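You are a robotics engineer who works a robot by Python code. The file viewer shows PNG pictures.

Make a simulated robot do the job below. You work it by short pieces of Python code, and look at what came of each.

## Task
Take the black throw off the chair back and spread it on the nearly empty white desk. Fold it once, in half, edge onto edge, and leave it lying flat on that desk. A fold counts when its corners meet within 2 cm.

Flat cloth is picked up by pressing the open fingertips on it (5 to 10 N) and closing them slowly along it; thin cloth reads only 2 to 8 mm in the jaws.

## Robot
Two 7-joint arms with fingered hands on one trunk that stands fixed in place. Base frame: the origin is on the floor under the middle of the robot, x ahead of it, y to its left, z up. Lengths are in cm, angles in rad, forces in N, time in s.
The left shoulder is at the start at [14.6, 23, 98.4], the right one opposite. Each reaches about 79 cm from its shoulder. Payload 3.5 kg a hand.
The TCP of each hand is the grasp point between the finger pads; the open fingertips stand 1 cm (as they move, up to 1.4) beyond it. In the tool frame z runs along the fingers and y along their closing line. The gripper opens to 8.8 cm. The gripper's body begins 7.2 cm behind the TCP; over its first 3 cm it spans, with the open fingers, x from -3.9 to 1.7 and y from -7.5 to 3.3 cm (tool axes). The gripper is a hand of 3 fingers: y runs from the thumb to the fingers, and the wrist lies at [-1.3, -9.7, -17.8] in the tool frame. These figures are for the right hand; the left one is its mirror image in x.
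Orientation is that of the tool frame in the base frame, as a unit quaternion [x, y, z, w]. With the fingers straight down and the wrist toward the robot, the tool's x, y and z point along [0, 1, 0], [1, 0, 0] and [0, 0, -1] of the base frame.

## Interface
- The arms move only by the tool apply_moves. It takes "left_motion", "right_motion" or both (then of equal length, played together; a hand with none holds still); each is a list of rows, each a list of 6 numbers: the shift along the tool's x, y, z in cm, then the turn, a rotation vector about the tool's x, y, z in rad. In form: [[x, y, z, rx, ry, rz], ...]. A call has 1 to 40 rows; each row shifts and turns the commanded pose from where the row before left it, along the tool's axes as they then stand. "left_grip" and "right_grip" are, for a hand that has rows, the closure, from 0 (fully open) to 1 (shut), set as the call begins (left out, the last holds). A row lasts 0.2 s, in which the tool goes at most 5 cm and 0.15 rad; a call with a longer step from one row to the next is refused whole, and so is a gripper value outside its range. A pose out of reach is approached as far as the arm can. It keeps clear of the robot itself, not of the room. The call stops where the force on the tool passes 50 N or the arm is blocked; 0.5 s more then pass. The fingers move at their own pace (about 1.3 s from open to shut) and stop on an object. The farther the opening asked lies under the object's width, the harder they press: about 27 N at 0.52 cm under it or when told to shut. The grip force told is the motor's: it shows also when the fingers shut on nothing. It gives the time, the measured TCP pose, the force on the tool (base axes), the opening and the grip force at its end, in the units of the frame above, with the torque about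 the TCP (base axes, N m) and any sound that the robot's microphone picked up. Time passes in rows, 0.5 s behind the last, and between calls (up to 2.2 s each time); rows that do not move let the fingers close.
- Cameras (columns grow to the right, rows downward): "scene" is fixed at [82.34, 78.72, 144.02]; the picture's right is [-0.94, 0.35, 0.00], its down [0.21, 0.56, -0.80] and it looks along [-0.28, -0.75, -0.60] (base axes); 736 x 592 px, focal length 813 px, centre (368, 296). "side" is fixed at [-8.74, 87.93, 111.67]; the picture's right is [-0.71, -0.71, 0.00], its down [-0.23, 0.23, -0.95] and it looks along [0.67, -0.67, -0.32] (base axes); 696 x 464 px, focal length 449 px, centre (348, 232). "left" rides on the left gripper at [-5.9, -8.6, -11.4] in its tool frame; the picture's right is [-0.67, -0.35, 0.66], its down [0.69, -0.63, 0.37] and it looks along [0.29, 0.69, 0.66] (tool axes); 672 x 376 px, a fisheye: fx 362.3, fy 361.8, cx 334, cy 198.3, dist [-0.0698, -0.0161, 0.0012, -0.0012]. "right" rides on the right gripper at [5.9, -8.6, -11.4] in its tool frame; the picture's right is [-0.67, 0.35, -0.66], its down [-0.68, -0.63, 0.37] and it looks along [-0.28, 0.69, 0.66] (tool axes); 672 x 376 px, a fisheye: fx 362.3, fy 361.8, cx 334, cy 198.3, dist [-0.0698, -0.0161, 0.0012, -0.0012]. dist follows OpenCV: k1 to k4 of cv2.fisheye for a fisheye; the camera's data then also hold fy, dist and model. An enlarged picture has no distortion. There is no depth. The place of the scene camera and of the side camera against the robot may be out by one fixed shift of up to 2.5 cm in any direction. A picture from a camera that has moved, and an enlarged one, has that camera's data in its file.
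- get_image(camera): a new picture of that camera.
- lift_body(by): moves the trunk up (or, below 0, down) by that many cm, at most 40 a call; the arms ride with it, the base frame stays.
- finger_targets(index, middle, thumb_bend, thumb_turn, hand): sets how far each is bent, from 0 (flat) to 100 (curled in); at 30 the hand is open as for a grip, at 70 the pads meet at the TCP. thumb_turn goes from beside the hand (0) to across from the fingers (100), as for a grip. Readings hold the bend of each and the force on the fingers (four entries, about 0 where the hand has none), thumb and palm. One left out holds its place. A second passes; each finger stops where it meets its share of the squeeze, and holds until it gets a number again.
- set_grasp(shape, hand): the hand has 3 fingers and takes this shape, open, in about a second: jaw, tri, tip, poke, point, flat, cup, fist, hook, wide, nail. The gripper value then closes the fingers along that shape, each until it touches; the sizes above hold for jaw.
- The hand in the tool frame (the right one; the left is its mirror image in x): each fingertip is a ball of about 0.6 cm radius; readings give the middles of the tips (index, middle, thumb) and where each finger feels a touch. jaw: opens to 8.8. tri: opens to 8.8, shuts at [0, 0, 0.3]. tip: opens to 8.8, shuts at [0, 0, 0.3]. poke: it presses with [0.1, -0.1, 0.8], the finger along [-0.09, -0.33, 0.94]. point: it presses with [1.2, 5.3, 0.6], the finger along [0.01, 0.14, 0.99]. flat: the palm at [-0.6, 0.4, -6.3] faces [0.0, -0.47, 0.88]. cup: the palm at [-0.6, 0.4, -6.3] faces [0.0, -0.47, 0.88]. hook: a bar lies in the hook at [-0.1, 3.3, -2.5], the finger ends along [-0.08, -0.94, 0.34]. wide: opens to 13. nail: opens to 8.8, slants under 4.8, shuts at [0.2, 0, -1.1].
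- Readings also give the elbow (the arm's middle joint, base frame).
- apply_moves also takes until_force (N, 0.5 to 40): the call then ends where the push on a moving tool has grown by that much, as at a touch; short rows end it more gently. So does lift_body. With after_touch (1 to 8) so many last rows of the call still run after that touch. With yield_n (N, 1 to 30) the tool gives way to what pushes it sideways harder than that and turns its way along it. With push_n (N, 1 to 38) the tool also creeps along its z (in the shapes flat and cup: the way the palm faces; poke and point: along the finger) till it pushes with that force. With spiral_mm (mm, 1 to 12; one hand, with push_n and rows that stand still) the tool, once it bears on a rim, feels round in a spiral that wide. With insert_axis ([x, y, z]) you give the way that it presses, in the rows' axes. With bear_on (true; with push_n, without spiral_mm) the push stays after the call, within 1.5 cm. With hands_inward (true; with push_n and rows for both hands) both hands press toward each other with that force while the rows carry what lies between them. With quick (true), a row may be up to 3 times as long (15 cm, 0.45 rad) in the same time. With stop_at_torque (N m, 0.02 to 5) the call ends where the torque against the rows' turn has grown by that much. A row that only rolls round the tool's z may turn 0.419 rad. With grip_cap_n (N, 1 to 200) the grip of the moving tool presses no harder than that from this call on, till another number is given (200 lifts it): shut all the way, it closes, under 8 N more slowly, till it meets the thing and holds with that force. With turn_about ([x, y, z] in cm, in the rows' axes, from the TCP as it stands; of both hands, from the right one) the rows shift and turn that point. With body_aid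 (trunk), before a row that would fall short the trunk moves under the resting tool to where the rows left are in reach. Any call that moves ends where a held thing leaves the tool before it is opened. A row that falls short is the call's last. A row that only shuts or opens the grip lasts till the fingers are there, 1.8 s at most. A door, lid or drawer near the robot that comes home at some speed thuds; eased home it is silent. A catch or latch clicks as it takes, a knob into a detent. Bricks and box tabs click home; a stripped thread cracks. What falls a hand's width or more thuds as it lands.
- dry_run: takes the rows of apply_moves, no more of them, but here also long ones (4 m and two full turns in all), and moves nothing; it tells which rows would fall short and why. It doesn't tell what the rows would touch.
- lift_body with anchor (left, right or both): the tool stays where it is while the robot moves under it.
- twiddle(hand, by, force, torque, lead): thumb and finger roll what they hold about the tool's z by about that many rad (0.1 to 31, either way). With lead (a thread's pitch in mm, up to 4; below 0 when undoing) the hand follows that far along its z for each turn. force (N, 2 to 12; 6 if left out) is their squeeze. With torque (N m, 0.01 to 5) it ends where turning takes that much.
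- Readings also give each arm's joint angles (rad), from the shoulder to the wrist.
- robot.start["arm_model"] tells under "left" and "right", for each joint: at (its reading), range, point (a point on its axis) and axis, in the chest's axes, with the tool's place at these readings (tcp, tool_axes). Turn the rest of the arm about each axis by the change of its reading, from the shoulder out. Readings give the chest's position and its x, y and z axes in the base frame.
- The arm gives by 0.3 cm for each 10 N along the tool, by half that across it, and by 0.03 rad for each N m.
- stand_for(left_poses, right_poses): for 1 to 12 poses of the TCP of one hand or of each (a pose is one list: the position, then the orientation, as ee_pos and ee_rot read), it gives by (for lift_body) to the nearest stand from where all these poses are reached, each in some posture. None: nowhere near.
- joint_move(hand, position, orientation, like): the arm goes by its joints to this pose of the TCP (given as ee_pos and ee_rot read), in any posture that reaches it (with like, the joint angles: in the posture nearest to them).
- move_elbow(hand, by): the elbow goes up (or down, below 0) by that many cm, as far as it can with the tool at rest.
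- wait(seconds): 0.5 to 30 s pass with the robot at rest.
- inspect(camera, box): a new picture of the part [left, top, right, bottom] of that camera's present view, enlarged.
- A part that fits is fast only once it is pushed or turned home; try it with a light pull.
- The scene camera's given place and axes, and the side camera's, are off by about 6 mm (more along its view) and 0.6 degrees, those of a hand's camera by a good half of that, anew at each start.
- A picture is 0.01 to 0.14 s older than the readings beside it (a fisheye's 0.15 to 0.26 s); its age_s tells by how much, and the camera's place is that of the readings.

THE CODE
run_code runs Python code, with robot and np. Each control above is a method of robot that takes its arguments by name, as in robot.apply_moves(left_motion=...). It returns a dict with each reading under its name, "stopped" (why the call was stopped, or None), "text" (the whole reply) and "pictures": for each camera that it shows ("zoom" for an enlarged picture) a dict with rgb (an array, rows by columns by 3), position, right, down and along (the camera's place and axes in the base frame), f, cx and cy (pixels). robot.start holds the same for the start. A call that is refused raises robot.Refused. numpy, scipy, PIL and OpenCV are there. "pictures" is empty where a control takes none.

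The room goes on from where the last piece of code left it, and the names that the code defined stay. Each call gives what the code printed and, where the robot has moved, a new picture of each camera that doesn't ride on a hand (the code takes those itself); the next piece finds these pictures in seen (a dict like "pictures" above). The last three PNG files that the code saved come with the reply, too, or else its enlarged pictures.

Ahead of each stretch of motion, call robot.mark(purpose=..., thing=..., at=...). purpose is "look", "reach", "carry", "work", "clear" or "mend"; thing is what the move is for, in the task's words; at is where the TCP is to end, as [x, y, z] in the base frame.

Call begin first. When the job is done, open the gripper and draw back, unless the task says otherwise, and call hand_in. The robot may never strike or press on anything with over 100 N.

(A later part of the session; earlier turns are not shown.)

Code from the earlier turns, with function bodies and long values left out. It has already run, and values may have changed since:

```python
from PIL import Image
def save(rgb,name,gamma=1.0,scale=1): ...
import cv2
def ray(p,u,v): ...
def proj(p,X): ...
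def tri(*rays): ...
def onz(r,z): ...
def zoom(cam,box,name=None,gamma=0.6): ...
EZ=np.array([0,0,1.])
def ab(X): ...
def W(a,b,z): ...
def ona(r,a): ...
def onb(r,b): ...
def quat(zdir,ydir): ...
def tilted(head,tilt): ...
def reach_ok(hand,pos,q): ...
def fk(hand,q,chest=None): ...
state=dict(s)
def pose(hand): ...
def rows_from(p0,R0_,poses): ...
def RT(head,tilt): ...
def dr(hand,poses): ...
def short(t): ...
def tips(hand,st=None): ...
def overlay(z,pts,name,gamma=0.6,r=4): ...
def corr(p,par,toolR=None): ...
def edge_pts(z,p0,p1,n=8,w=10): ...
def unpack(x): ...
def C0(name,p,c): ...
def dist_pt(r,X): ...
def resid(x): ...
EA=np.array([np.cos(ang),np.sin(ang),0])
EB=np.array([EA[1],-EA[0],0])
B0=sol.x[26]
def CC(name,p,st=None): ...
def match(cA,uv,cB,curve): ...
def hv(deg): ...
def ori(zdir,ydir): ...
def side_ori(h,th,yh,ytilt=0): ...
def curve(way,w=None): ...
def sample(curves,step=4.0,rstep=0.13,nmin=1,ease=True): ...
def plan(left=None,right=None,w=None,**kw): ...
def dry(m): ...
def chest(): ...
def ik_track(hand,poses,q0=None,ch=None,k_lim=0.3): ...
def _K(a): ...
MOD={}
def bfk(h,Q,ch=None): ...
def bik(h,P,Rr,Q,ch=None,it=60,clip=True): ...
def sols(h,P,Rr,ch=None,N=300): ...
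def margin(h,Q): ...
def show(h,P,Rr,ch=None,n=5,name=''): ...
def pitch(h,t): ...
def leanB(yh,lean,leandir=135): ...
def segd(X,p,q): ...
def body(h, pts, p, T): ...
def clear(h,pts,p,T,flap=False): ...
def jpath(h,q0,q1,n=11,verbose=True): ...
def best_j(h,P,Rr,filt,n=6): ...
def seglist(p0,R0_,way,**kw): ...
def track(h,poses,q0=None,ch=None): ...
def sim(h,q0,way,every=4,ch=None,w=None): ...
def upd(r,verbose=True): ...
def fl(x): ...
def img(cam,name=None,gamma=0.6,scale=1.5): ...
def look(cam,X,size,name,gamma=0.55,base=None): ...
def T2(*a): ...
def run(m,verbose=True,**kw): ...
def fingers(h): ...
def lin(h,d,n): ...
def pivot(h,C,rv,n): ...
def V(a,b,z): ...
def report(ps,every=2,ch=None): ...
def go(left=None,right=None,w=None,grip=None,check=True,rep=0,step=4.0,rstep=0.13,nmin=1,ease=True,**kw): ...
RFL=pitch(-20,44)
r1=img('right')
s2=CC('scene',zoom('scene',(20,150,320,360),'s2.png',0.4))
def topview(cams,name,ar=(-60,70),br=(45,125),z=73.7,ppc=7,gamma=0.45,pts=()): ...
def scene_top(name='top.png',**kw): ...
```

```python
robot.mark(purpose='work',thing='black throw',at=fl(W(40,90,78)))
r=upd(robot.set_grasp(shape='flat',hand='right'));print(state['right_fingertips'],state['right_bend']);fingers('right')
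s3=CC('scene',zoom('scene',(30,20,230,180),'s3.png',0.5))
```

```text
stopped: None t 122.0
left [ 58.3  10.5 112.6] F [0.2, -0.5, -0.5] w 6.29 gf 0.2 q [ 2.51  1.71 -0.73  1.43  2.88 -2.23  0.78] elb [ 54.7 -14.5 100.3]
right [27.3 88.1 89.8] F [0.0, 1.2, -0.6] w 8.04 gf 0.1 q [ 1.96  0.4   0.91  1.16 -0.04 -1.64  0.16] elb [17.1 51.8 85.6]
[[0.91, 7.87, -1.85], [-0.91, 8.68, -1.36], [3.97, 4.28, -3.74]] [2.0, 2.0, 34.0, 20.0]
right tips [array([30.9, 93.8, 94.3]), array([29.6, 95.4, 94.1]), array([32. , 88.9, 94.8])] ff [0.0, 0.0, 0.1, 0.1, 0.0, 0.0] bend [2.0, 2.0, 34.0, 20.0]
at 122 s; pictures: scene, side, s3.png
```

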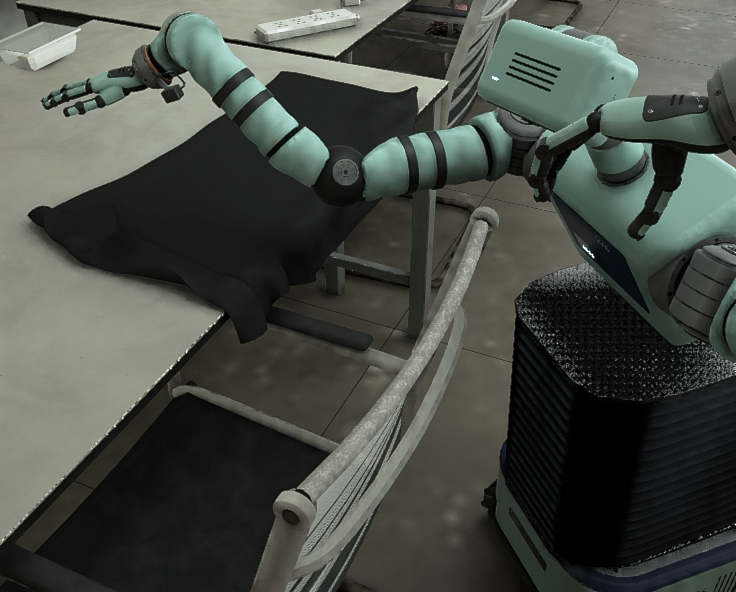

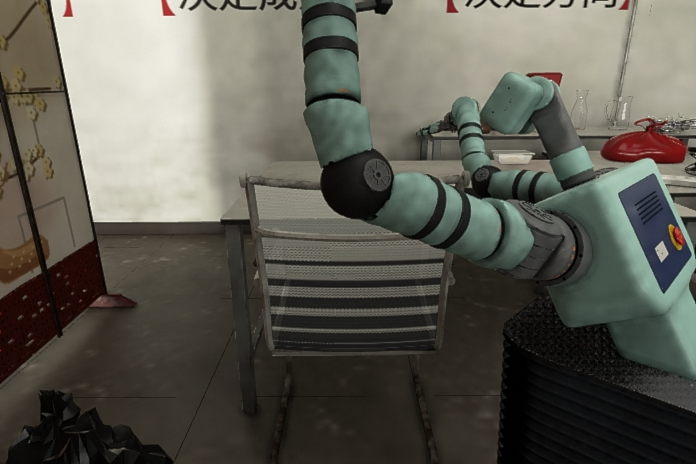

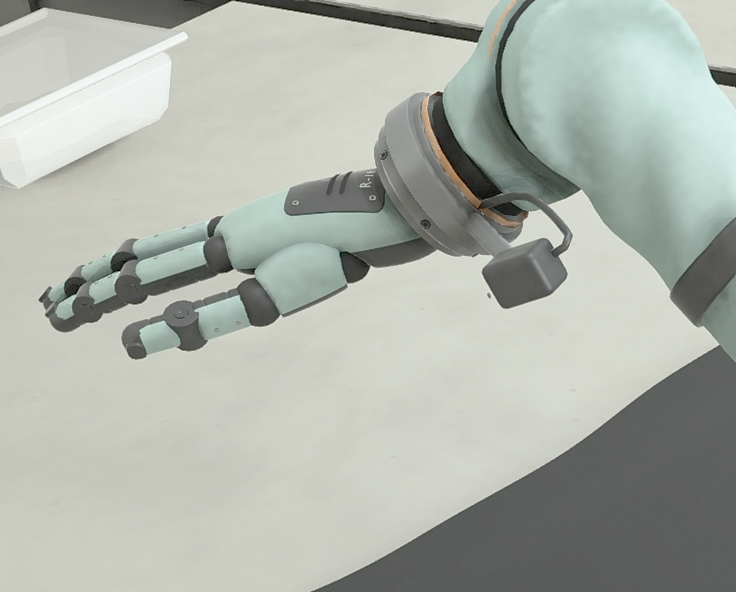

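```python
TIPF=np.array([-0.91,8.68,-1.36])
def at_tip(X,Rr,tl=None): return (np.array(X)-Rr.apply(TIPF if tl is None else tl),Rr)
r=go(right=[at_tip(W(27.8,92,77.3),pitch(-18,4))],step=3.5,rep=2)
r=upd(robot.apply_moves(right_motion=lin('right',-3.5*EZ,12),until_force=1.8));fingers('right')
s3=CC('scene',zoom('scene',(0,140,200,300),'s3.png',0.45))
```

```text
1 r [26. 87. 85.] el[18. 51. 83.] m0.75j2 e0.0 ch14.4 dk7.9 | 
3 r [26. 85. 80.] el[18. 50. 80.] m0.70j2 e0.0 ch12.1 dk4.8 | 
5 r [25. 84. 75.] el[18. 50. 78.] m0.66j2 e0.0 ch10.7 dk0.9 | 
{'right': array([ 1.77,  0.26,  1.05,  1.3 , -0.  , -1.81,  0.12])}
stopped: None t 123.7
left [ 58.3  10.5 112.6] F [-0.5, -0.3, 0.8] w 6.29 gf 0.1 q [ 2.51  1.71 -0.73  1.43  2.88 -2.23  0.78] elb [ 54.7 -14.5 100.3]
right [24.5 83.9 75.5] F [0.4, -0.2, -0.5] w 0.03 gf 0.1 q [ 1.78  0.26  1.06  1.33  0.   -1.84  0.12] elb [17.9 49.5 78.6]
["right joints allow a turn about the tool's z of: [1.396, -1.222]"]
stopped: None t 126.6
left [ 58.3  10.5 112.6] F [0.0, 0.8, 0.5] w 6.29 gf 0.1 q [ 2.51  1.71 -0.73  1.43  2.87 -2.23  0.78] elb [ 54.7 -14.5 100.3]
right [24.5 84.  72.1] F [-0.9, 0.4, 1.6] w 0.03 gf 0.1 q [ 1.7   0.23  1.06  1.34  0.02 -1.78  0.1 ] elb [17.7 49.  76.7]
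["right joints allow a turn about the tool's z of: [1.396, -1.222]"]
right tips [array([29. , 90.7, 74.8]), array([27.6, 92.3, 74.5]), array([29.5, 86.5, 76.4])] ff [0.0, 0.0, 0.0, 0.0, 0.1, 0.0] bend [0.0, 0.0, 32.0, 0.0]
at 127 s; pictures: scene, side, s3.png
```

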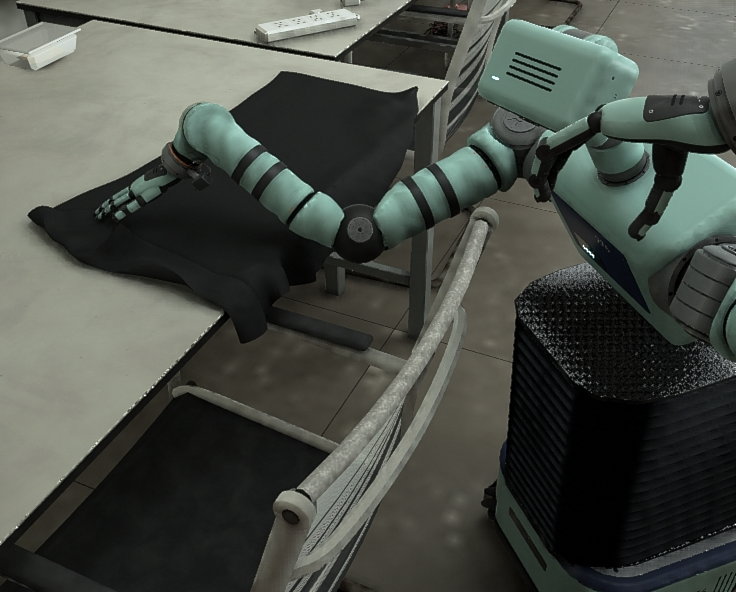

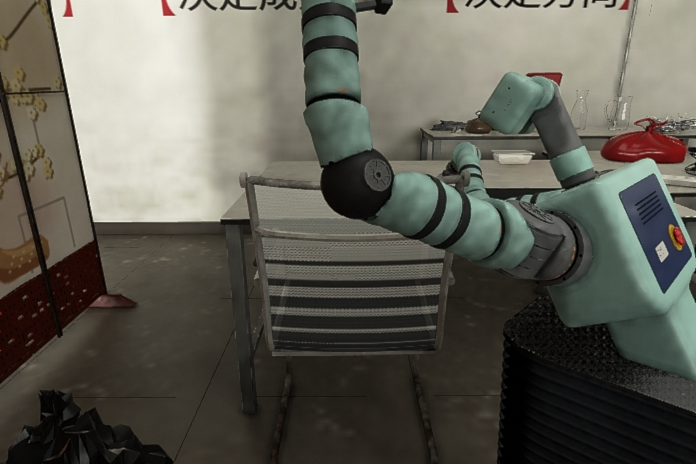

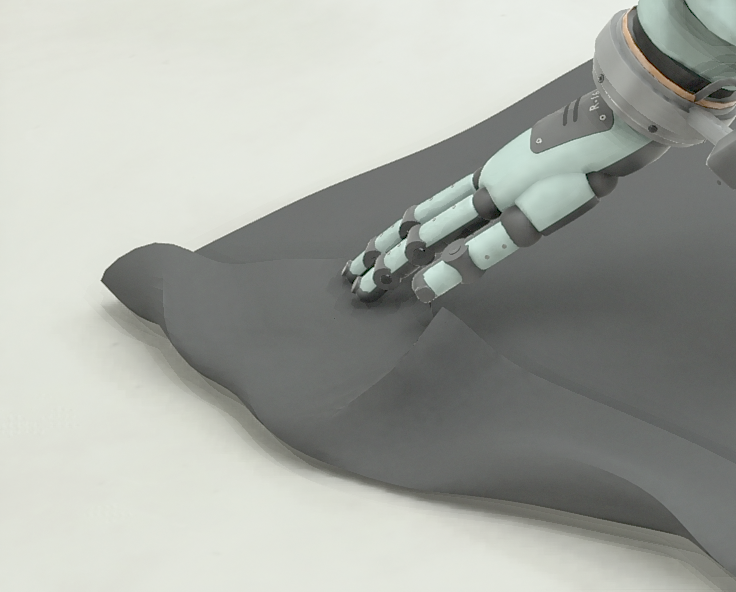

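```python
TIPF=np.array(state['right_fingertips'][1]);print(state['right_fingertips'])
def clear_arm(pts):
    C=np.array([pts[1]+(pts[3]-pts[1])*t for t in np.linspace(0.5,1,4)]+[pts[3]+(pts[5]-pts[3])*t for t in np.linspace(0.1,1,10)])
    return round(float((np.hypot(np.maximum(0,B0-C@EB),np.maximum(0,C[:,2]-74))-5).min()),1)
def rep_arm(ps,every=2):
    tr_=track('right',ps['right'])
    for i in sorted(set(list(range(every-1,len(tr_),every))+[len(tr_)-1])):
        q,pts,e,er=tr_[i];print(i,ab(ps['right'][i][0]),'el',ab(pts[3]).round(0),q.round(2),'e%.1f'%e,'arm-desk',clear_arm(pts),'chair',clear('right',pts,ps['right'][i][0],ps['right'][i][1].as_matrix())['chair'])
m,ps=plan(right=[at_tip(W(36,94,74.5),pitch(-14,7)),at_tip(W(44,94.3,74.5),pitch(-9,13))],step=1.1,ease=False);dry(m);rep_arm(ps)
```

```text
[[1.01, 8.18, -2.11], [-0.94, 8.96, -1.77], [3.35, 4.78, -3.96]]
15 rows: ['every row is in reach']
1 [26.5 84.6 72. ] el [17. 50. 77.] [ 1.71  0.26  1.03  1.23  0.01 -1.69  0.11] e0.0 arm-desk 2.0 chair 10.1
3 [28.5 85.2 71.9] el [17. 50. 77.] [ 1.72  0.28  1.    1.14 -0.   -1.62  0.12] e0.0 arm-desk 2.1 chair 10.5
5 [30.6 85.7 71.8] el [17. 50. 78.] [ 1.73  0.3   0.96  1.05 -0.02 -1.55  0.14] e0.0 arm-desk 2.3 chair 11.1
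7 [32.6 86.1 71.6] el [17. 51. 79.] [ 1.75  0.32  0.93  0.95 -0.03 -1.47  0.14] e0.0 arm-desk 2.7 chair 11.7
9 [34.7 86.5 71.4] el [17. 51. 79.] [ 1.76  0.34  0.9   0.85 -0.04 -1.37  0.14] e0.0 arm-desk 2.9 chair 12.1
11 [36.7 86.7 71.2] el [17. 52. 80.] [ 1.78  0.36  0.86  0.75 -0.05 -1.27  0.13] e0.0 arm-desk 3.2 chair 12.3
13 [38.8 86.9 70.9] el [16. 52. 81.] [ 1.81  0.39  0.83  0.62 -0.07 -1.15  0.13] e0.0 arm-desk 3.8 chair 12.3
14 [39.9 87.  70.8] el [16. 52. 82.] [ 1.83  0.41  0.8   0.54 -0.08 -1.08  0.13] e0.0 arm-desk 4.3 chair 12.3
at 127 s; pictures: scene, side
```

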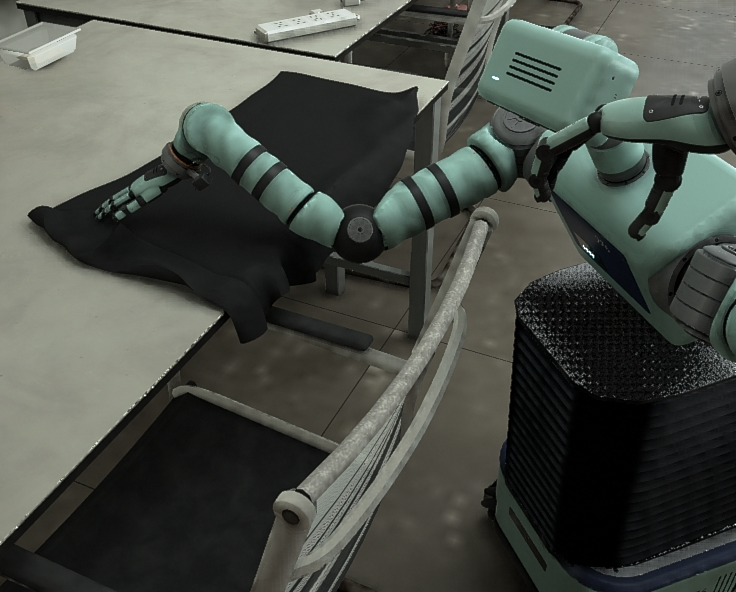

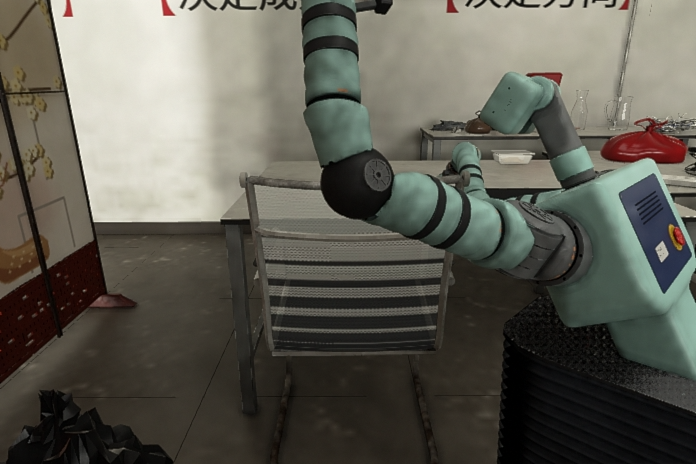

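```python
def down_ax(): return fl(pose('right')[1].inv().apply(-EZ))
r=go(right=[at_tip(W(36,94,74.5),pitch(-14,7))],step=0.9,ease=False,push_n=2.5,insert_axis=down_ax());fingers('right')
s3=CC('scene',zoom('scene',(0,140,200,300),'s3.png',0.45))
```

```text
stopped: None t 129.0
left [ 58.3  10.5 112.6] F [0.7, 0.0, -0.6] w 6.29 gf 0.1 q [ 2.51  1.71 -0.73  1.43  2.87 -2.23  0.78] elb [ 54.7 -14.5 100.3]
right [32.2 86.2 71.7] F [-1.6, -1.5, 1.3] w 0.03 gf 0.0 q [ 1.75  0.31  0.94  0.99 -0.03 -1.5   0.15] elb [16.9 50.6 79. ]
["right joints allow a turn about the tool's z of: [0.873, -0.698]"]
right tips [array([37.1, 92.4, 74.8]), array([36. , 94. , 74.4]), array([37.3, 88.1, 76.3])] ff [0.1, 0.1, 0.0, 0.0, 0.0, 0.0] bend [0.0, 0.0, 32.0, 0.0]
at 129 s; pictures: scene, side, s3.png
```

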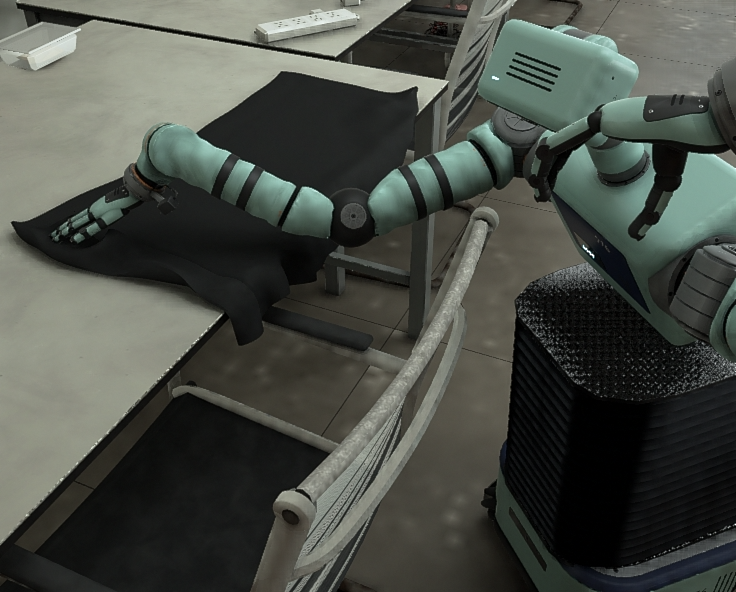

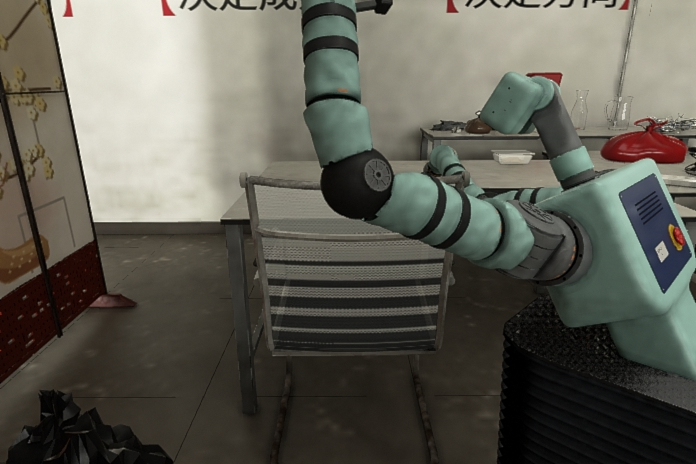

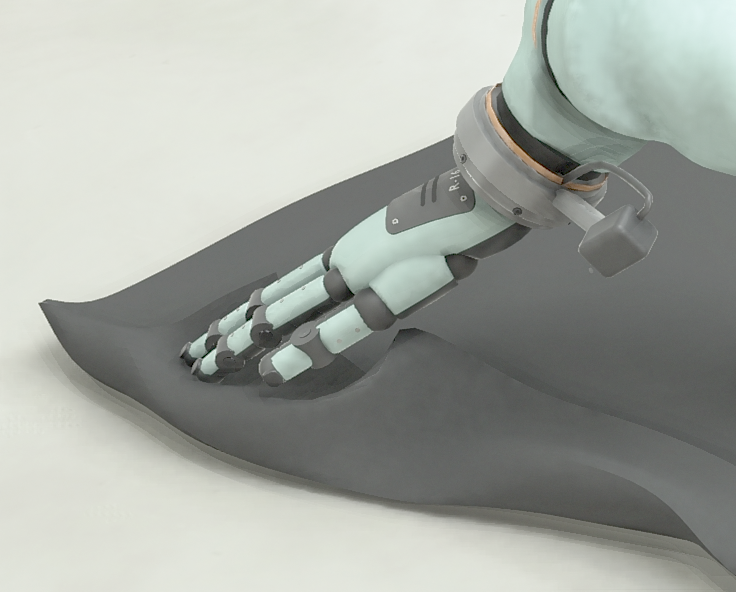

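```python
r=go(right=[at_tip(W(44.5,94.3,74.4),pitch(-9,13))],step=0.9,ease=False,push_n=2.5,insert_axis=down_ax());fingers('right')
s4=CC('scene',zoom('scene',(0,160,200,320),'s4.png',0.45))
r=go(right=[at_tip(W(44,93.5,81),pitch(-9,11)),at_tip(W(36,88,90),pitch(-14,2))],step=3.5,w=[0.6,1])
s3=CC('scene',zoom('scene',(0,160,280,370),'s3.png',0.45));r1=img('right')
```

```text
stopped: None t 131.4
left [ 58.3  10.5 112.6] F [-0.2, 0.4, -0.1] w 6.29 gf 0.1 q [ 2.51  1.71 -0.73  1.43  2.88 -2.23  0.78] elb [ 54.7 -14.5 100.3]
right [40.6 87.1 70.5] F [0.5, -0.2, 0.3] w 0.03 gf 0.1 q [ 1.85  0.42  0.79  0.52 -0.09 -1.08  0.14] elb [16.1 52.6 82.8]
["right joints allow a turn about the tool's z of: [0.349, -0.175]"]
right tips [array([45.9, 92.6, 74.4]), array([44.8, 94.4, 74. ]), array([45.6, 88.2, 75.4])] ff [0.0, 0.0, 0.1, 0.0, 0.0, 0.1] bend [0.0, 0.0, 32.0, 0.0]
stopped: None t 134.5
left [ 58.5  10.5 112.4] F [-0.1, 0.1, 0.5] w 6.29 gf 0.0 q [ 2.5   1.71 -0.72  1.43  2.87 -2.22  0.78] elb [ 54.7 -14.5 100.3]
right [32.  79.7 87.8] F [-0.4, -0.2, -0.4] w 0.03 gf 0.0 q [ 2.08  0.26  0.98  1.1  -0.09 -2.    0.32] elb [20.4 48.7 88.4]
["right joints allow a turn about the tool's z of: [1.047, -0.873]"]
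at 135 s; pictures: scene, side, s4.png, s3.png, right.png
```

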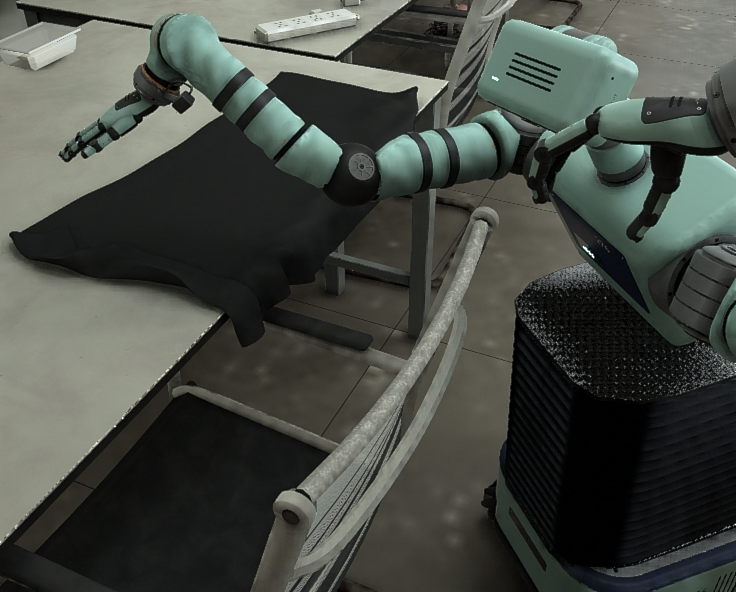

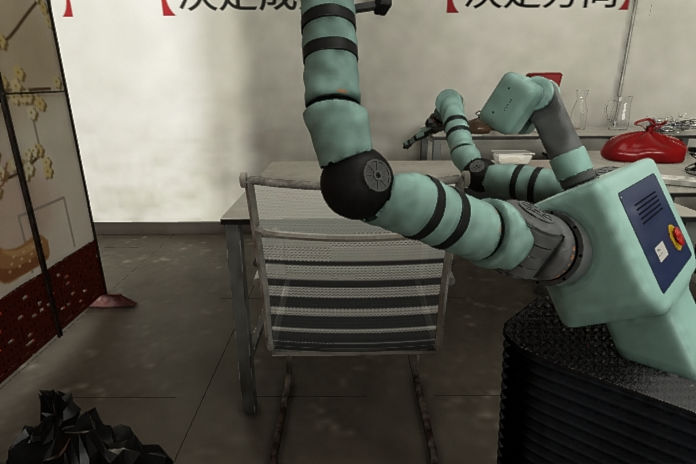

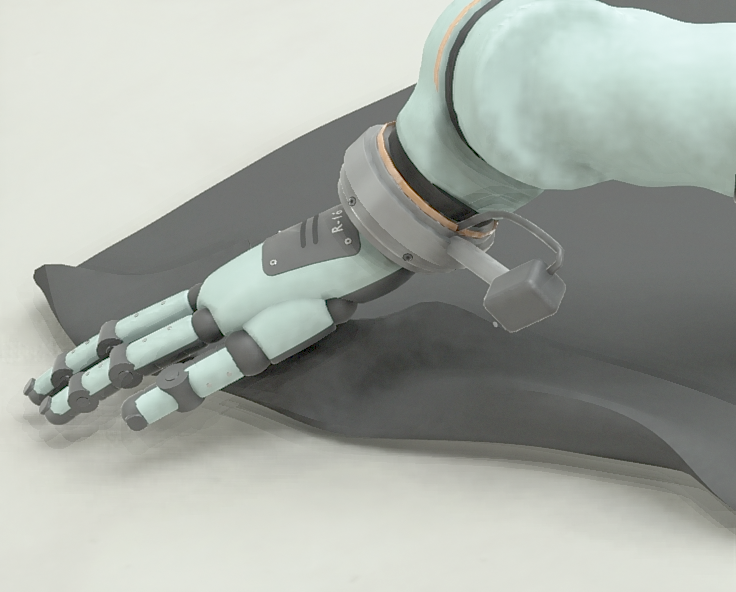

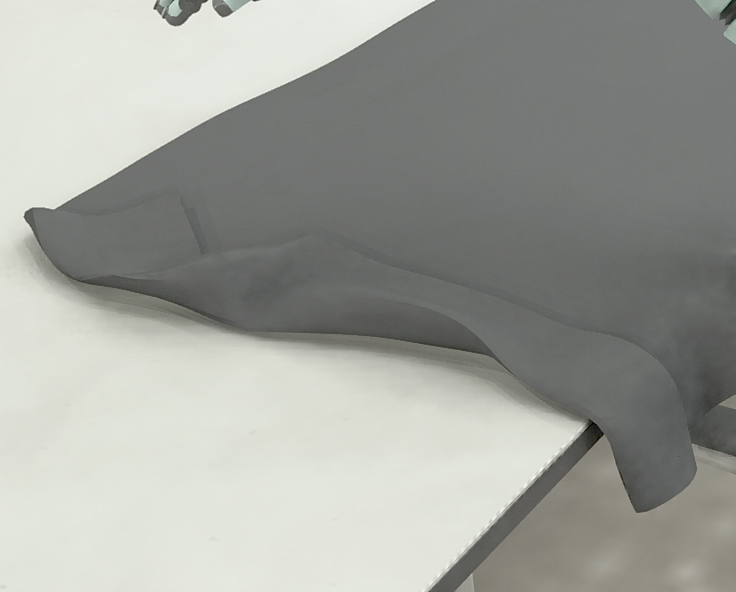

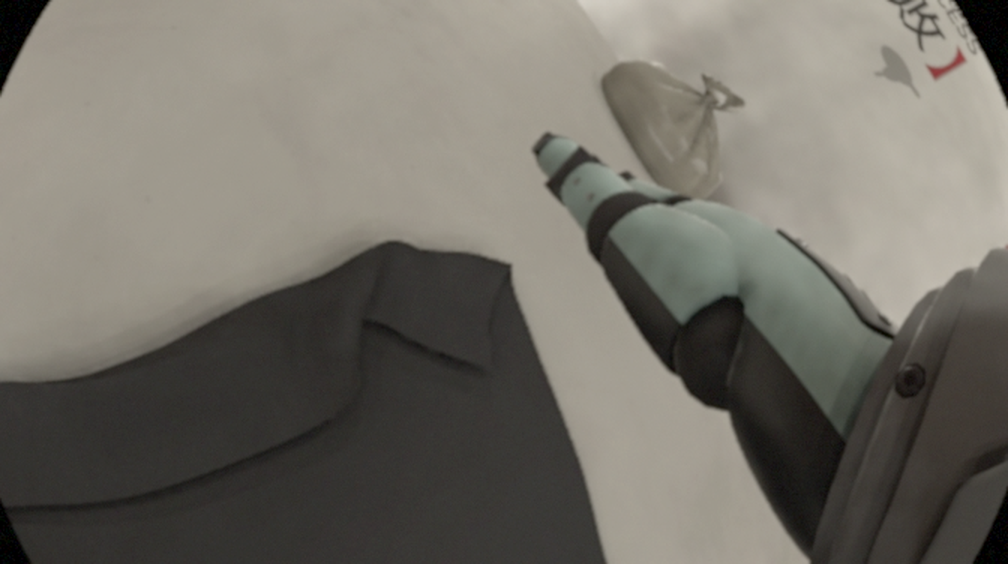

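```python
cs=scene_top('top.png')
c_sc=img('scene',scale=1.5)
c_r=img('right',scale=1.6)
print(state.keys())
```

```text
dict_keys(['stopped', 'text', 'time_s', 'left_ee_pos', 'left_ee_rot', 'left_ft_force', 'left_torque', 'left_grip_width', 'left_grip_force', 'left_shape', 'left_bend', 'left_finger forces', 'left_fingertips', 'left_joint angles', 'left_elbow', 'right_ee_pos', 'right_ee_rot', 'right_ft_force', 'right_torque', 'right_grip_width', 'right_grip_force', 'right_shape', 'right_bend', 'right_finger forces', 'right_fingertips', 'right_joint angles', 'right_elbow', 'trunk travel left (down, up)', 'chest position', 'chest axes', 'pictures', 'arm_model', "right joints allow a turn about the tool's z of", 'stopped in row 10 (right hand)', 'stopped in row 7 (right hand)', 'stopped in row 1 (right hand)', 'left_mean force', 'right_mean force', 'stopped in row 5 (right hand)', 'stopped in row 9 (right hand)', "left joints allow a turn about the tool's z of", 'left hand out of reach, approached as far as the arm can', 'the left hand was carried 1.6 cm aside'])
at 135 s; pictures: top.png, scene.png, right.png
```

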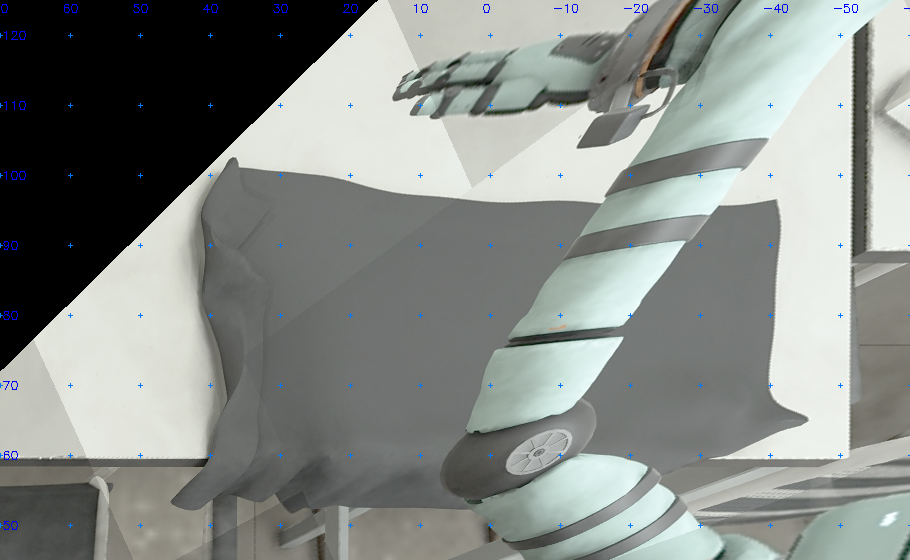

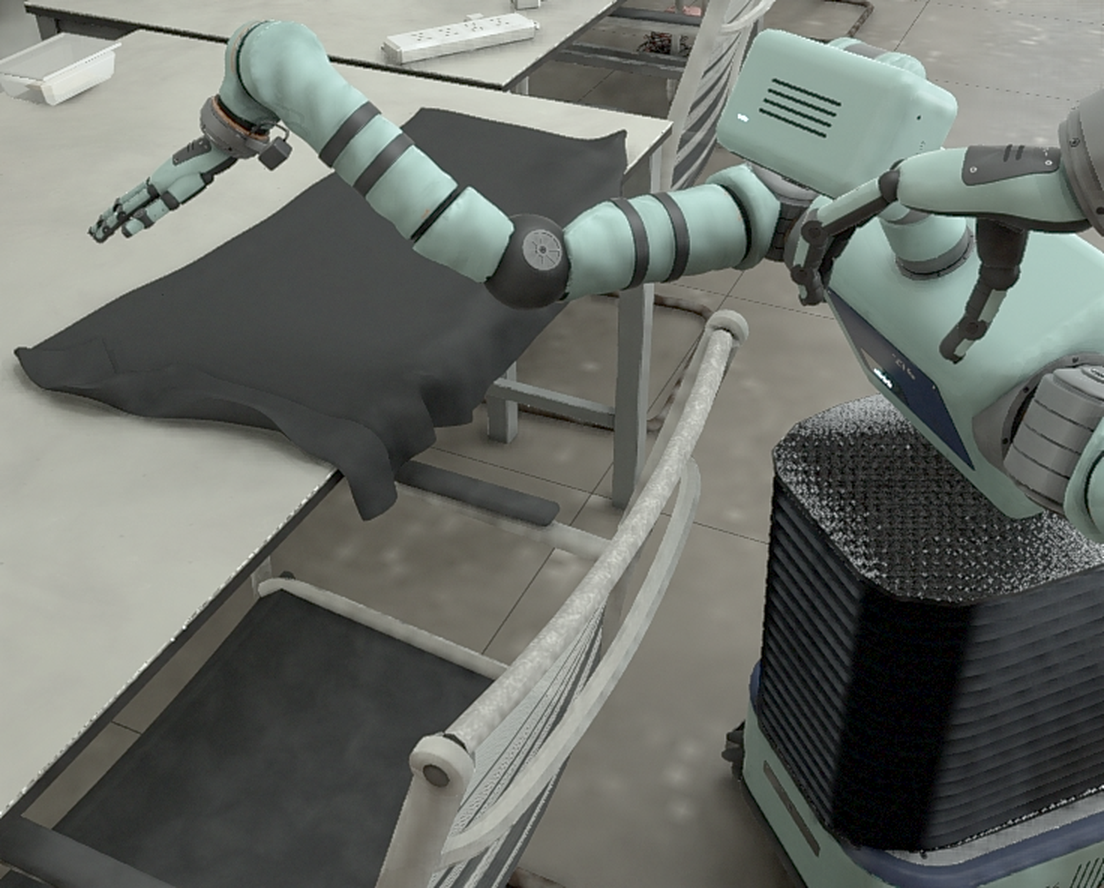

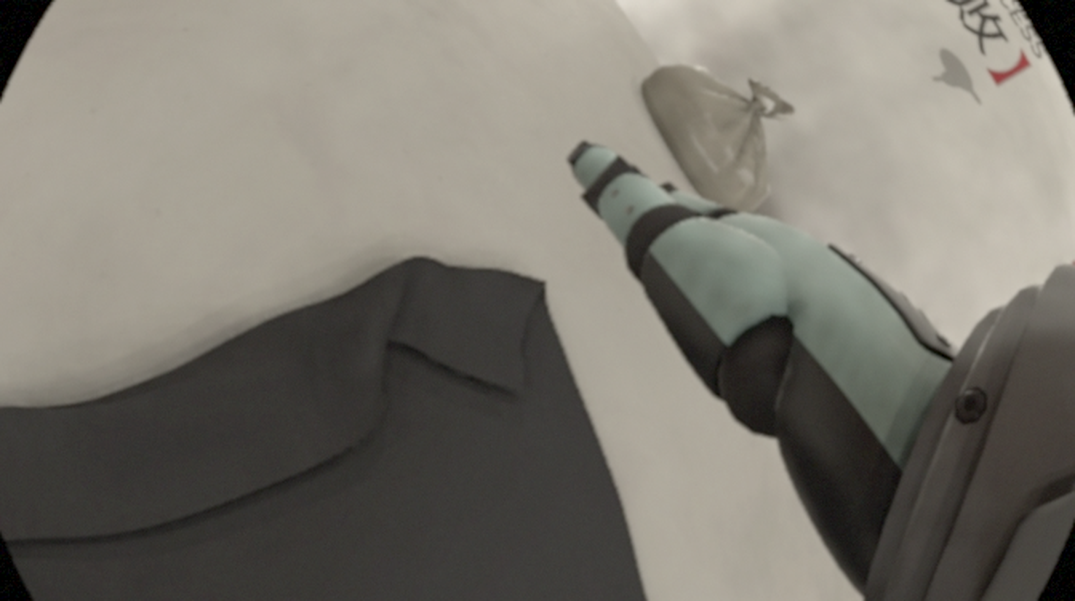

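```python
def stretch(p,name,lo=20,hi=110,sc=1):
    a=np.clip((p['rgb'].astype(float)-lo)/(hi-lo),0,1)*255
    im=Image.fromarray(a.astype(np.uint8))
    if sc!=1: im=im.resize((int(im.width*sc),int(im.height*sc)),Image.LANCZOS)
    im.save(name)
z1=robot.inspect(camera='scene',box=[0,190,290,370])['pictures']['zoom'];print(z1['rgb'].shape, np.percentile(z1['rgb'],[1,10,30,50]));stretch(z1,'a.png',5,60)
z2=robot.inspect(camera='right',box=[120,130,380,376])['pictures']['zoom'];print(z2['rgb'].shape, np.percentile(z2['rgb'],[1,10,30,50]));stretch(z2,'b.png',5,50)
cs_=CC('side',robot.get_image(camera='side')['pictures']['side'])
u,v=proj(cs_,W(36,78,75));print(u,v)
z3=robot.inspect(camera='side',box=[int(u-70),int(v-45),int(u+70),int(v+45)])['pictures']['zoom'];print(z3['rgb'].shape, np.percentile(z3['rgb'],[1,10,30,50]));save(z3['rgb'],'c.png',0.5)
```

```text
(592, 736, 3) [18. 33. 43. 60.]
(672, 672, 3) [23. 32. 37. 41.]
408.4600220550501 197.10320840700905
(464, 696, 3) [ 13.  27.  70. 125.]
at 135 s; pictures: a.png, b.png, c.png
```

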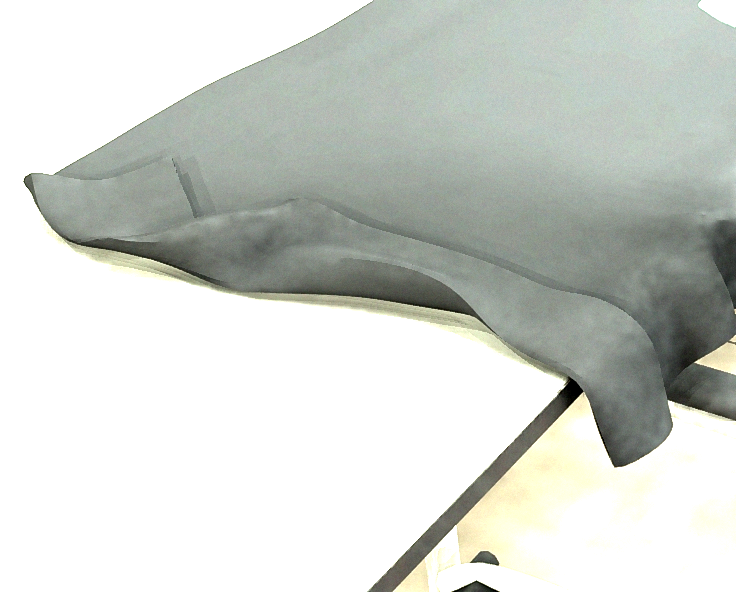

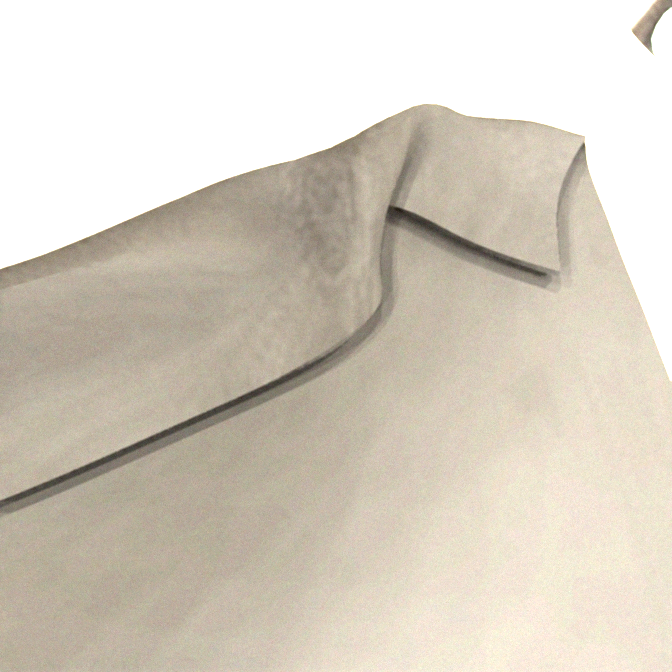

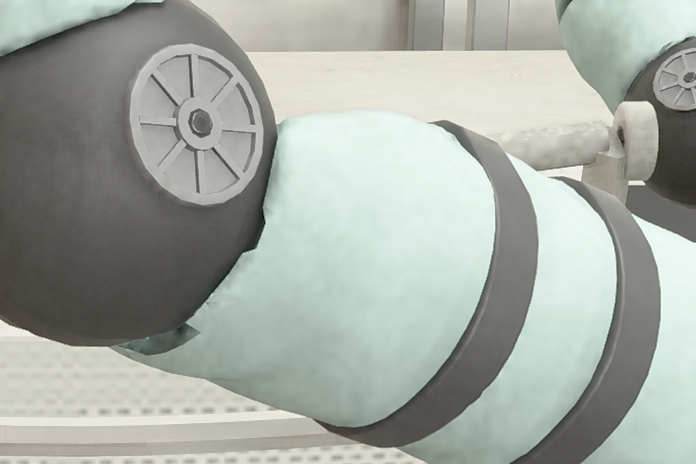

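```python
S=CC('scene',z1);Rr_=CC('right',z2)
print('A',T2(ray(S,172,154),ray(Rr_,558,272)))
print('foldend',T2(ray(S,30,175),ray(Rr_,584,138)))
eS=np.array([(200,217),(230,211),(260,206),(300,198),(330,208),(370,226),(420,240),(470,260),(530,283),(580,293),(620,307),(650,338),(666,385),(672,428)])
eR=np.array([(392,207),(383,235),(381,290),(372,320),(345,343),(290,373),(200,413),(100,458),(0,502)])
def dens(e,n=20):
    return np.concatenate([np.linspace(e[i],e[i+1],n,endpoint=False) for i in range(len(e)-1)])
dS=dens(eS.astype(float))
for p in eR:
    r2=ray(Rr_,*p);res=[(tri(ray(S,*q),r2),q) for q in dS]
    errs=np.array([np.max(x[0][1]) for x in res]);i=errs.argmin()
    print(p,res[i][1].round(0),ab(res[i][0][0]),errs[i].round(2))
print(ab(Rr_['position']))
print(state['arm_model']['right'] if isinstance(state.get('arm_model'),dict) else '')
print(MOD['right']['rg'])
```

```text
A (array([33. , 93.4, 75.4]), [0.09, 0.09])
foldend (array([39. , 99.2, 75.8]), [0.1, 0.1])
[392 207] [220. 213.] [37.9 85.4 76.2] 0.0
[383 235] [242. 209.] [36.9 84.6 76.1] 0.01
[381 290] [272. 204.] [35.  84.  75.5] 0.01
[372 320] [292. 200.] [34.1 83.2 75.5] 0.02
[345 343] [314. 202.] [33.7 81.9 75.4] 0.01
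[290 373] [344. 214.] [33.6 79.9 74.9] 0.0
[200 413] [385. 230.] [33.5 77.  74.5] 0.03
[100 458] [422. 241.] [33.4 74.3 74.5] 0.01
[  0 502] [455. 254.] [33.3 72.1 74.2] 0.03
[32.6 68.8 98.8]
{'at': [2.70805, 1.13603, -1.42995, 1.87134, -2.03034, 1.97309, -2.47243], 'range': [[-1.15192, 2.96706], [-0.40143, 2.56563], [-2.56563, 2.56563], [0.03491, 2.51327], [-2.86234, 2.86234], [-2.86234, 2.86234], [-3.00197, 3.00197]], 'point': [[3.55, -17.38, -0.01], [4.38, -23.0, 3.61], [6.89, -27.78, 10.85], [13.27, -36.5, 29.18], [15.0, -28.39, 34.01], [16.72, -9.59, 38.65], [21.46, -9.58, 35.87]], 'axis': [[-0.001, -0.9556, 0.2948], [0.9093, -0.1236, -0.3975], [0.2783, -0.5296, 0.8013], [-0.9437, 0.0044, 0.3307], [0.0883, 0.967, 0.2389], [0.1592, 0.6796, -0.7161], [0.8628, 0.0012, -0.5055]], 'slides': [False, False, False, False, False, False, False], 'tcp': [32.5, -8.3, 25.97], 'tool_axes': [[-0.0012, 1.0, 0.0003], [0.923, 0.001, 0.3849], [0.3849, 0.0008, -0.923]]}
[[-1.152  2.967]
 [-0.401  2.566]
 [-2.566  2.566]
 [ 0.035  2.513]
 [-2.862  2.862]
 [-2.862  2.862]
 [-3.002  3.002]]
at 135 s; pictures: none, as the robot has not moved
```

```python
def thumb_tl(g): return np.array([0,-(5-4.3*g),0.1+0.9*4*g*(1-g)*0.9+0.2*g])
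print(state['left_fingertips'],state['left_grip_width'])
for hd,pt in [(25,40),(35,40),(15,40),(25,30)]:
    R1=pitch(hd,pt)
    tl=np.array([0,-3.75,0.8])
    pre=at_tip(W(29.5,80.5,76),R1,tl);gr=at_tip(W(35.5,82.5,74.7),R1,tl)
    print(hd,pt,ab(pre[0]),ab(gr[0]))
    m,ps=plan(right=[pre,gr,(W(40,82,87),R1),(W(49,81,77),pitch(hd-5,28))])
    rep_arm(ps,3);dry(m)
```

```text
[[-0.52, 3.74, 0.39], [1.04, 3.65, 0.35], [-0.02, -3.78, 0.31]] 6.29
25 40 [31.7 81.3 79. ] [37.7 83.3 77.7]
2 [31.6 80.1 85.9] el [21. 48. 85.] [ 1.99  0.23  1.01  1.25  0.06 -1.94  0.13] e0.0 arm-desk 10.7 chair 14.4
5 [31.3 80.5 83.7] el [20. 48. 82.] [ 1.9   0.2   1.08  1.39  0.27 -1.9  -0.08] e0.0 arm-desk 8.0 chair 11.8
8 [31.4 80.9 81.4] el [20. 48. 79.] [ 1.82  0.19  1.19  1.45  0.55 -1.88 -0.31] e0.0 arm-desk 5.1 chair 10.1
11 [31.7 81.3 79.2] el [18. 49. 77.] [ 1.76  0.22  1.3   1.38  0.85 -1.9  -0.55] e0.0 arm-desk 1.9 chair 9.8
14 [38.2 83.1 78.5] el [18. 50. 78.] [ 1.78  0.27  1.22  1.08  0.75 -1.57 -0.7 ] e0.0 arm-desk 1.9 chair 11.0
17 [40.2 81.9 87. ] el [19. 50. 83.] [ 1.92  0.3   1.15  1.06  0.65 -1.6  -0.55] e0.0 arm-desk 7.3 chair 13.9
20 [44.2 81.2 84.2] el [19. 50. 84.] [ 1.93  0.28  1.06  0.92  0.48 -1.43 -0.5 ] e0.0 arm-desk 7.5 chair 13.8
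23 [49. 81. 77.] el [18. 51. 84.] [ 1.91  0.33  0.97  0.59  0.34 -1.09 -0.53] e0.0 arm-desk 6.0 chair 13.4
24 rows: ['every row is in reach']
35 40 [31.8 80.9 79. ] [37.8 82.9 77.7]
2 [31.7 80.  86.2] el [21. 48. 86.] [ 2.01  0.24  1.02  1.23  0.05 -1.96  0.14] e0.0 arm-desk 11.2 chair 15.0
5 [31.5 80.2 84.4] el [20. 48. 83.] [ 1.94  0.22  1.1   1.34  0.25 -1.95 -0.06] e0.0 arm-desk 9.1 chair 13.0
8 [31.5 80.5 82.4] el [20. 49. 82.] [ 1.89  0.22  1.21  1.38  0.5  -1.97 -0.28] e0.0 arm-desk 6.8 chair 11.8
11 [31.6 80.7 80.4] el [18. 50. 80.] [ 1.85  0.26  1.34  1.32  0.77 -2.03 -0.48] e0.0 arm-desk 4.4 chair 11.7
14 [34.2 81.9 78.3] el [16. 52. 80.] [ 1.82  0.34  1.38  1.08  0.89 -1.92 -0.69] e0.0 arm-desk 2.5 chair 12.8
17 [39.  82.5 82.8] el [16. 53. 84.] [ 1.91  0.41  1.28  0.86  0.77 -1.71 -0.71] e0.0 arm-desk 6.0 chair 15.5
20 [41.4 81.7 86.6] el [17. 53. 86.] [ 1.99  0.42  1.2   0.79  0.66 -1.64 -0.63] e0.0 arm-desk 8.9 chair 17.5
23 [45.9 81.2 82.1] el [17. 53. 86.] [ 1.98  0.43  1.09  0.56  0.53 -1.36 -0.67] e0.0 arm-desk 8.8 chair 17.6
25 [49. 81. 77.] el [16. 54. 87.] [ 1.97  0.47  1.02  0.31  0.46 -1.1  -0.73] e0.8 arm-desk 7.9 chair 15.1
26 rows: ['right hand would fall short: row 26 (row 26: the arm is stretched; short by 1.6 cm and 0.017 rad; no clear posture reaches the last pose from here; it does with the tool turned by [-0.105, -0.489, -0.175] rad about the base axes; with body_aid the robot looks for a place from which the rows are in reach)']
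15 40 [31.5 81.7 79. ] [37.5 83.7 77.7]
2 [31.4 80.3 85.6] el [21. 48. 84.] [ 1.97  0.22  1.    1.28  0.05 -1.92  0.14] e0.0 arm-desk 10.3 chair 13.8
5 [31.1 80.9 83.1] el [20. 48. 80.] [ 1.85  0.18  1.05  1.44  0.27 -1.84 -0.08] e0.0 arm-desk 7.1 chair 10.6
8 [31.2 81.3 80.6] el [19. 47. 77.] [ 1.73  0.16  1.13  1.51  0.55 -1.75 -0.32] e0.0 arm-desk 3.6 chair 8.5
11 [33.5 82.5 78.4] el [18. 48. 75.] [ 1.67  0.18  1.16  1.4   0.74 -1.59 -0.55] e0.0 arm-desk 0.4 chair 8.4
14 [38.8 82.9 82.4] el [19. 48. 78.] [ 1.77  0.2   1.09  1.23  0.6  -1.44 -0.53] e0.0 arm-desk 3.5 chair 9.8
17 [41.3 81.5 86.6] el [20. 48. 81.] [ 1.87  0.2   1.03  1.18  0.45 -1.45 -0.4 ] e0.0 arm-desk 7.1 chair 11.5
20 [45.9 81.1 82.1] el [20. 48. 81.] [ 1.87  0.2   0.96  0.98  0.27 -1.25 -0.33] e0.0 arm-desk 6.6 chair 11.4
22 [49. 81. 77.] el [20. 48. 81.] [ 1.86  0.23  0.91  0.76  0.17 -1.04 -0.31] e0.0 arm-desk 5.2 chair 11.4
23 rows: ['every row is in reach']
25 30 [32.2 81.5 78.6] [38.2 83.5 77.3]
2 [31.6 80.1 85.4] el [21. 48. 85.] [ 1.99  0.24  1.02  1.23  0.06 -1.95  0.13] e0.0 arm-desk 10.6 chair 14.5
5 [31.5 80.6 82.8] el [20. 48. 82.] [ 1.9   0.21  1.09  1.34  0.27 -1.92 -0.1 ] e0.0 arm-desk 8.0 chair 12.2
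8 [31.7 81.  80.2] el [19. 49. 80.] [ 1.84  0.23  1.19  1.35  0.53 -1.92 -0.34] e0.0 arm-desk 5.3 chair 11.0
11 [34.3 82.4 77.9] el [17. 50. 79.] [ 1.79  0.29  1.22  1.17  0.68 -1.8  -0.55] e0.0 arm-desk 3.0 chair 11.5
14 [39.1 82.7 82.1] el [18. 51. 83.] [ 1.89  0.35  1.13  0.96  0.57 -1.63 -0.52] e0.0 arm-desk 6.3 chair 14.2
17 [41.1 81.5 86.6] el [18. 51. 86.] [ 1.98  0.34  1.07  0.93  0.49 -1.61 -0.43] e0.0 arm-desk 9.2 chair 16.0
20 [45.7 81.1 82.1] el [19. 50. 84.] [ 1.93  0.31  1.    0.8   0.41 -1.36 -0.46] e0.0 arm-desk 7.6 chair 14.5
22 [49. 81. 77.] el [18. 51. 83.] [ 1.9   0.33  0.95  0.59  0.36 -1.09 -0.53] e0.0 arm-desk 6.0 chair 13.4
23 rows: ['every row is in reach']
at 135 s; pictures: scene, side
```

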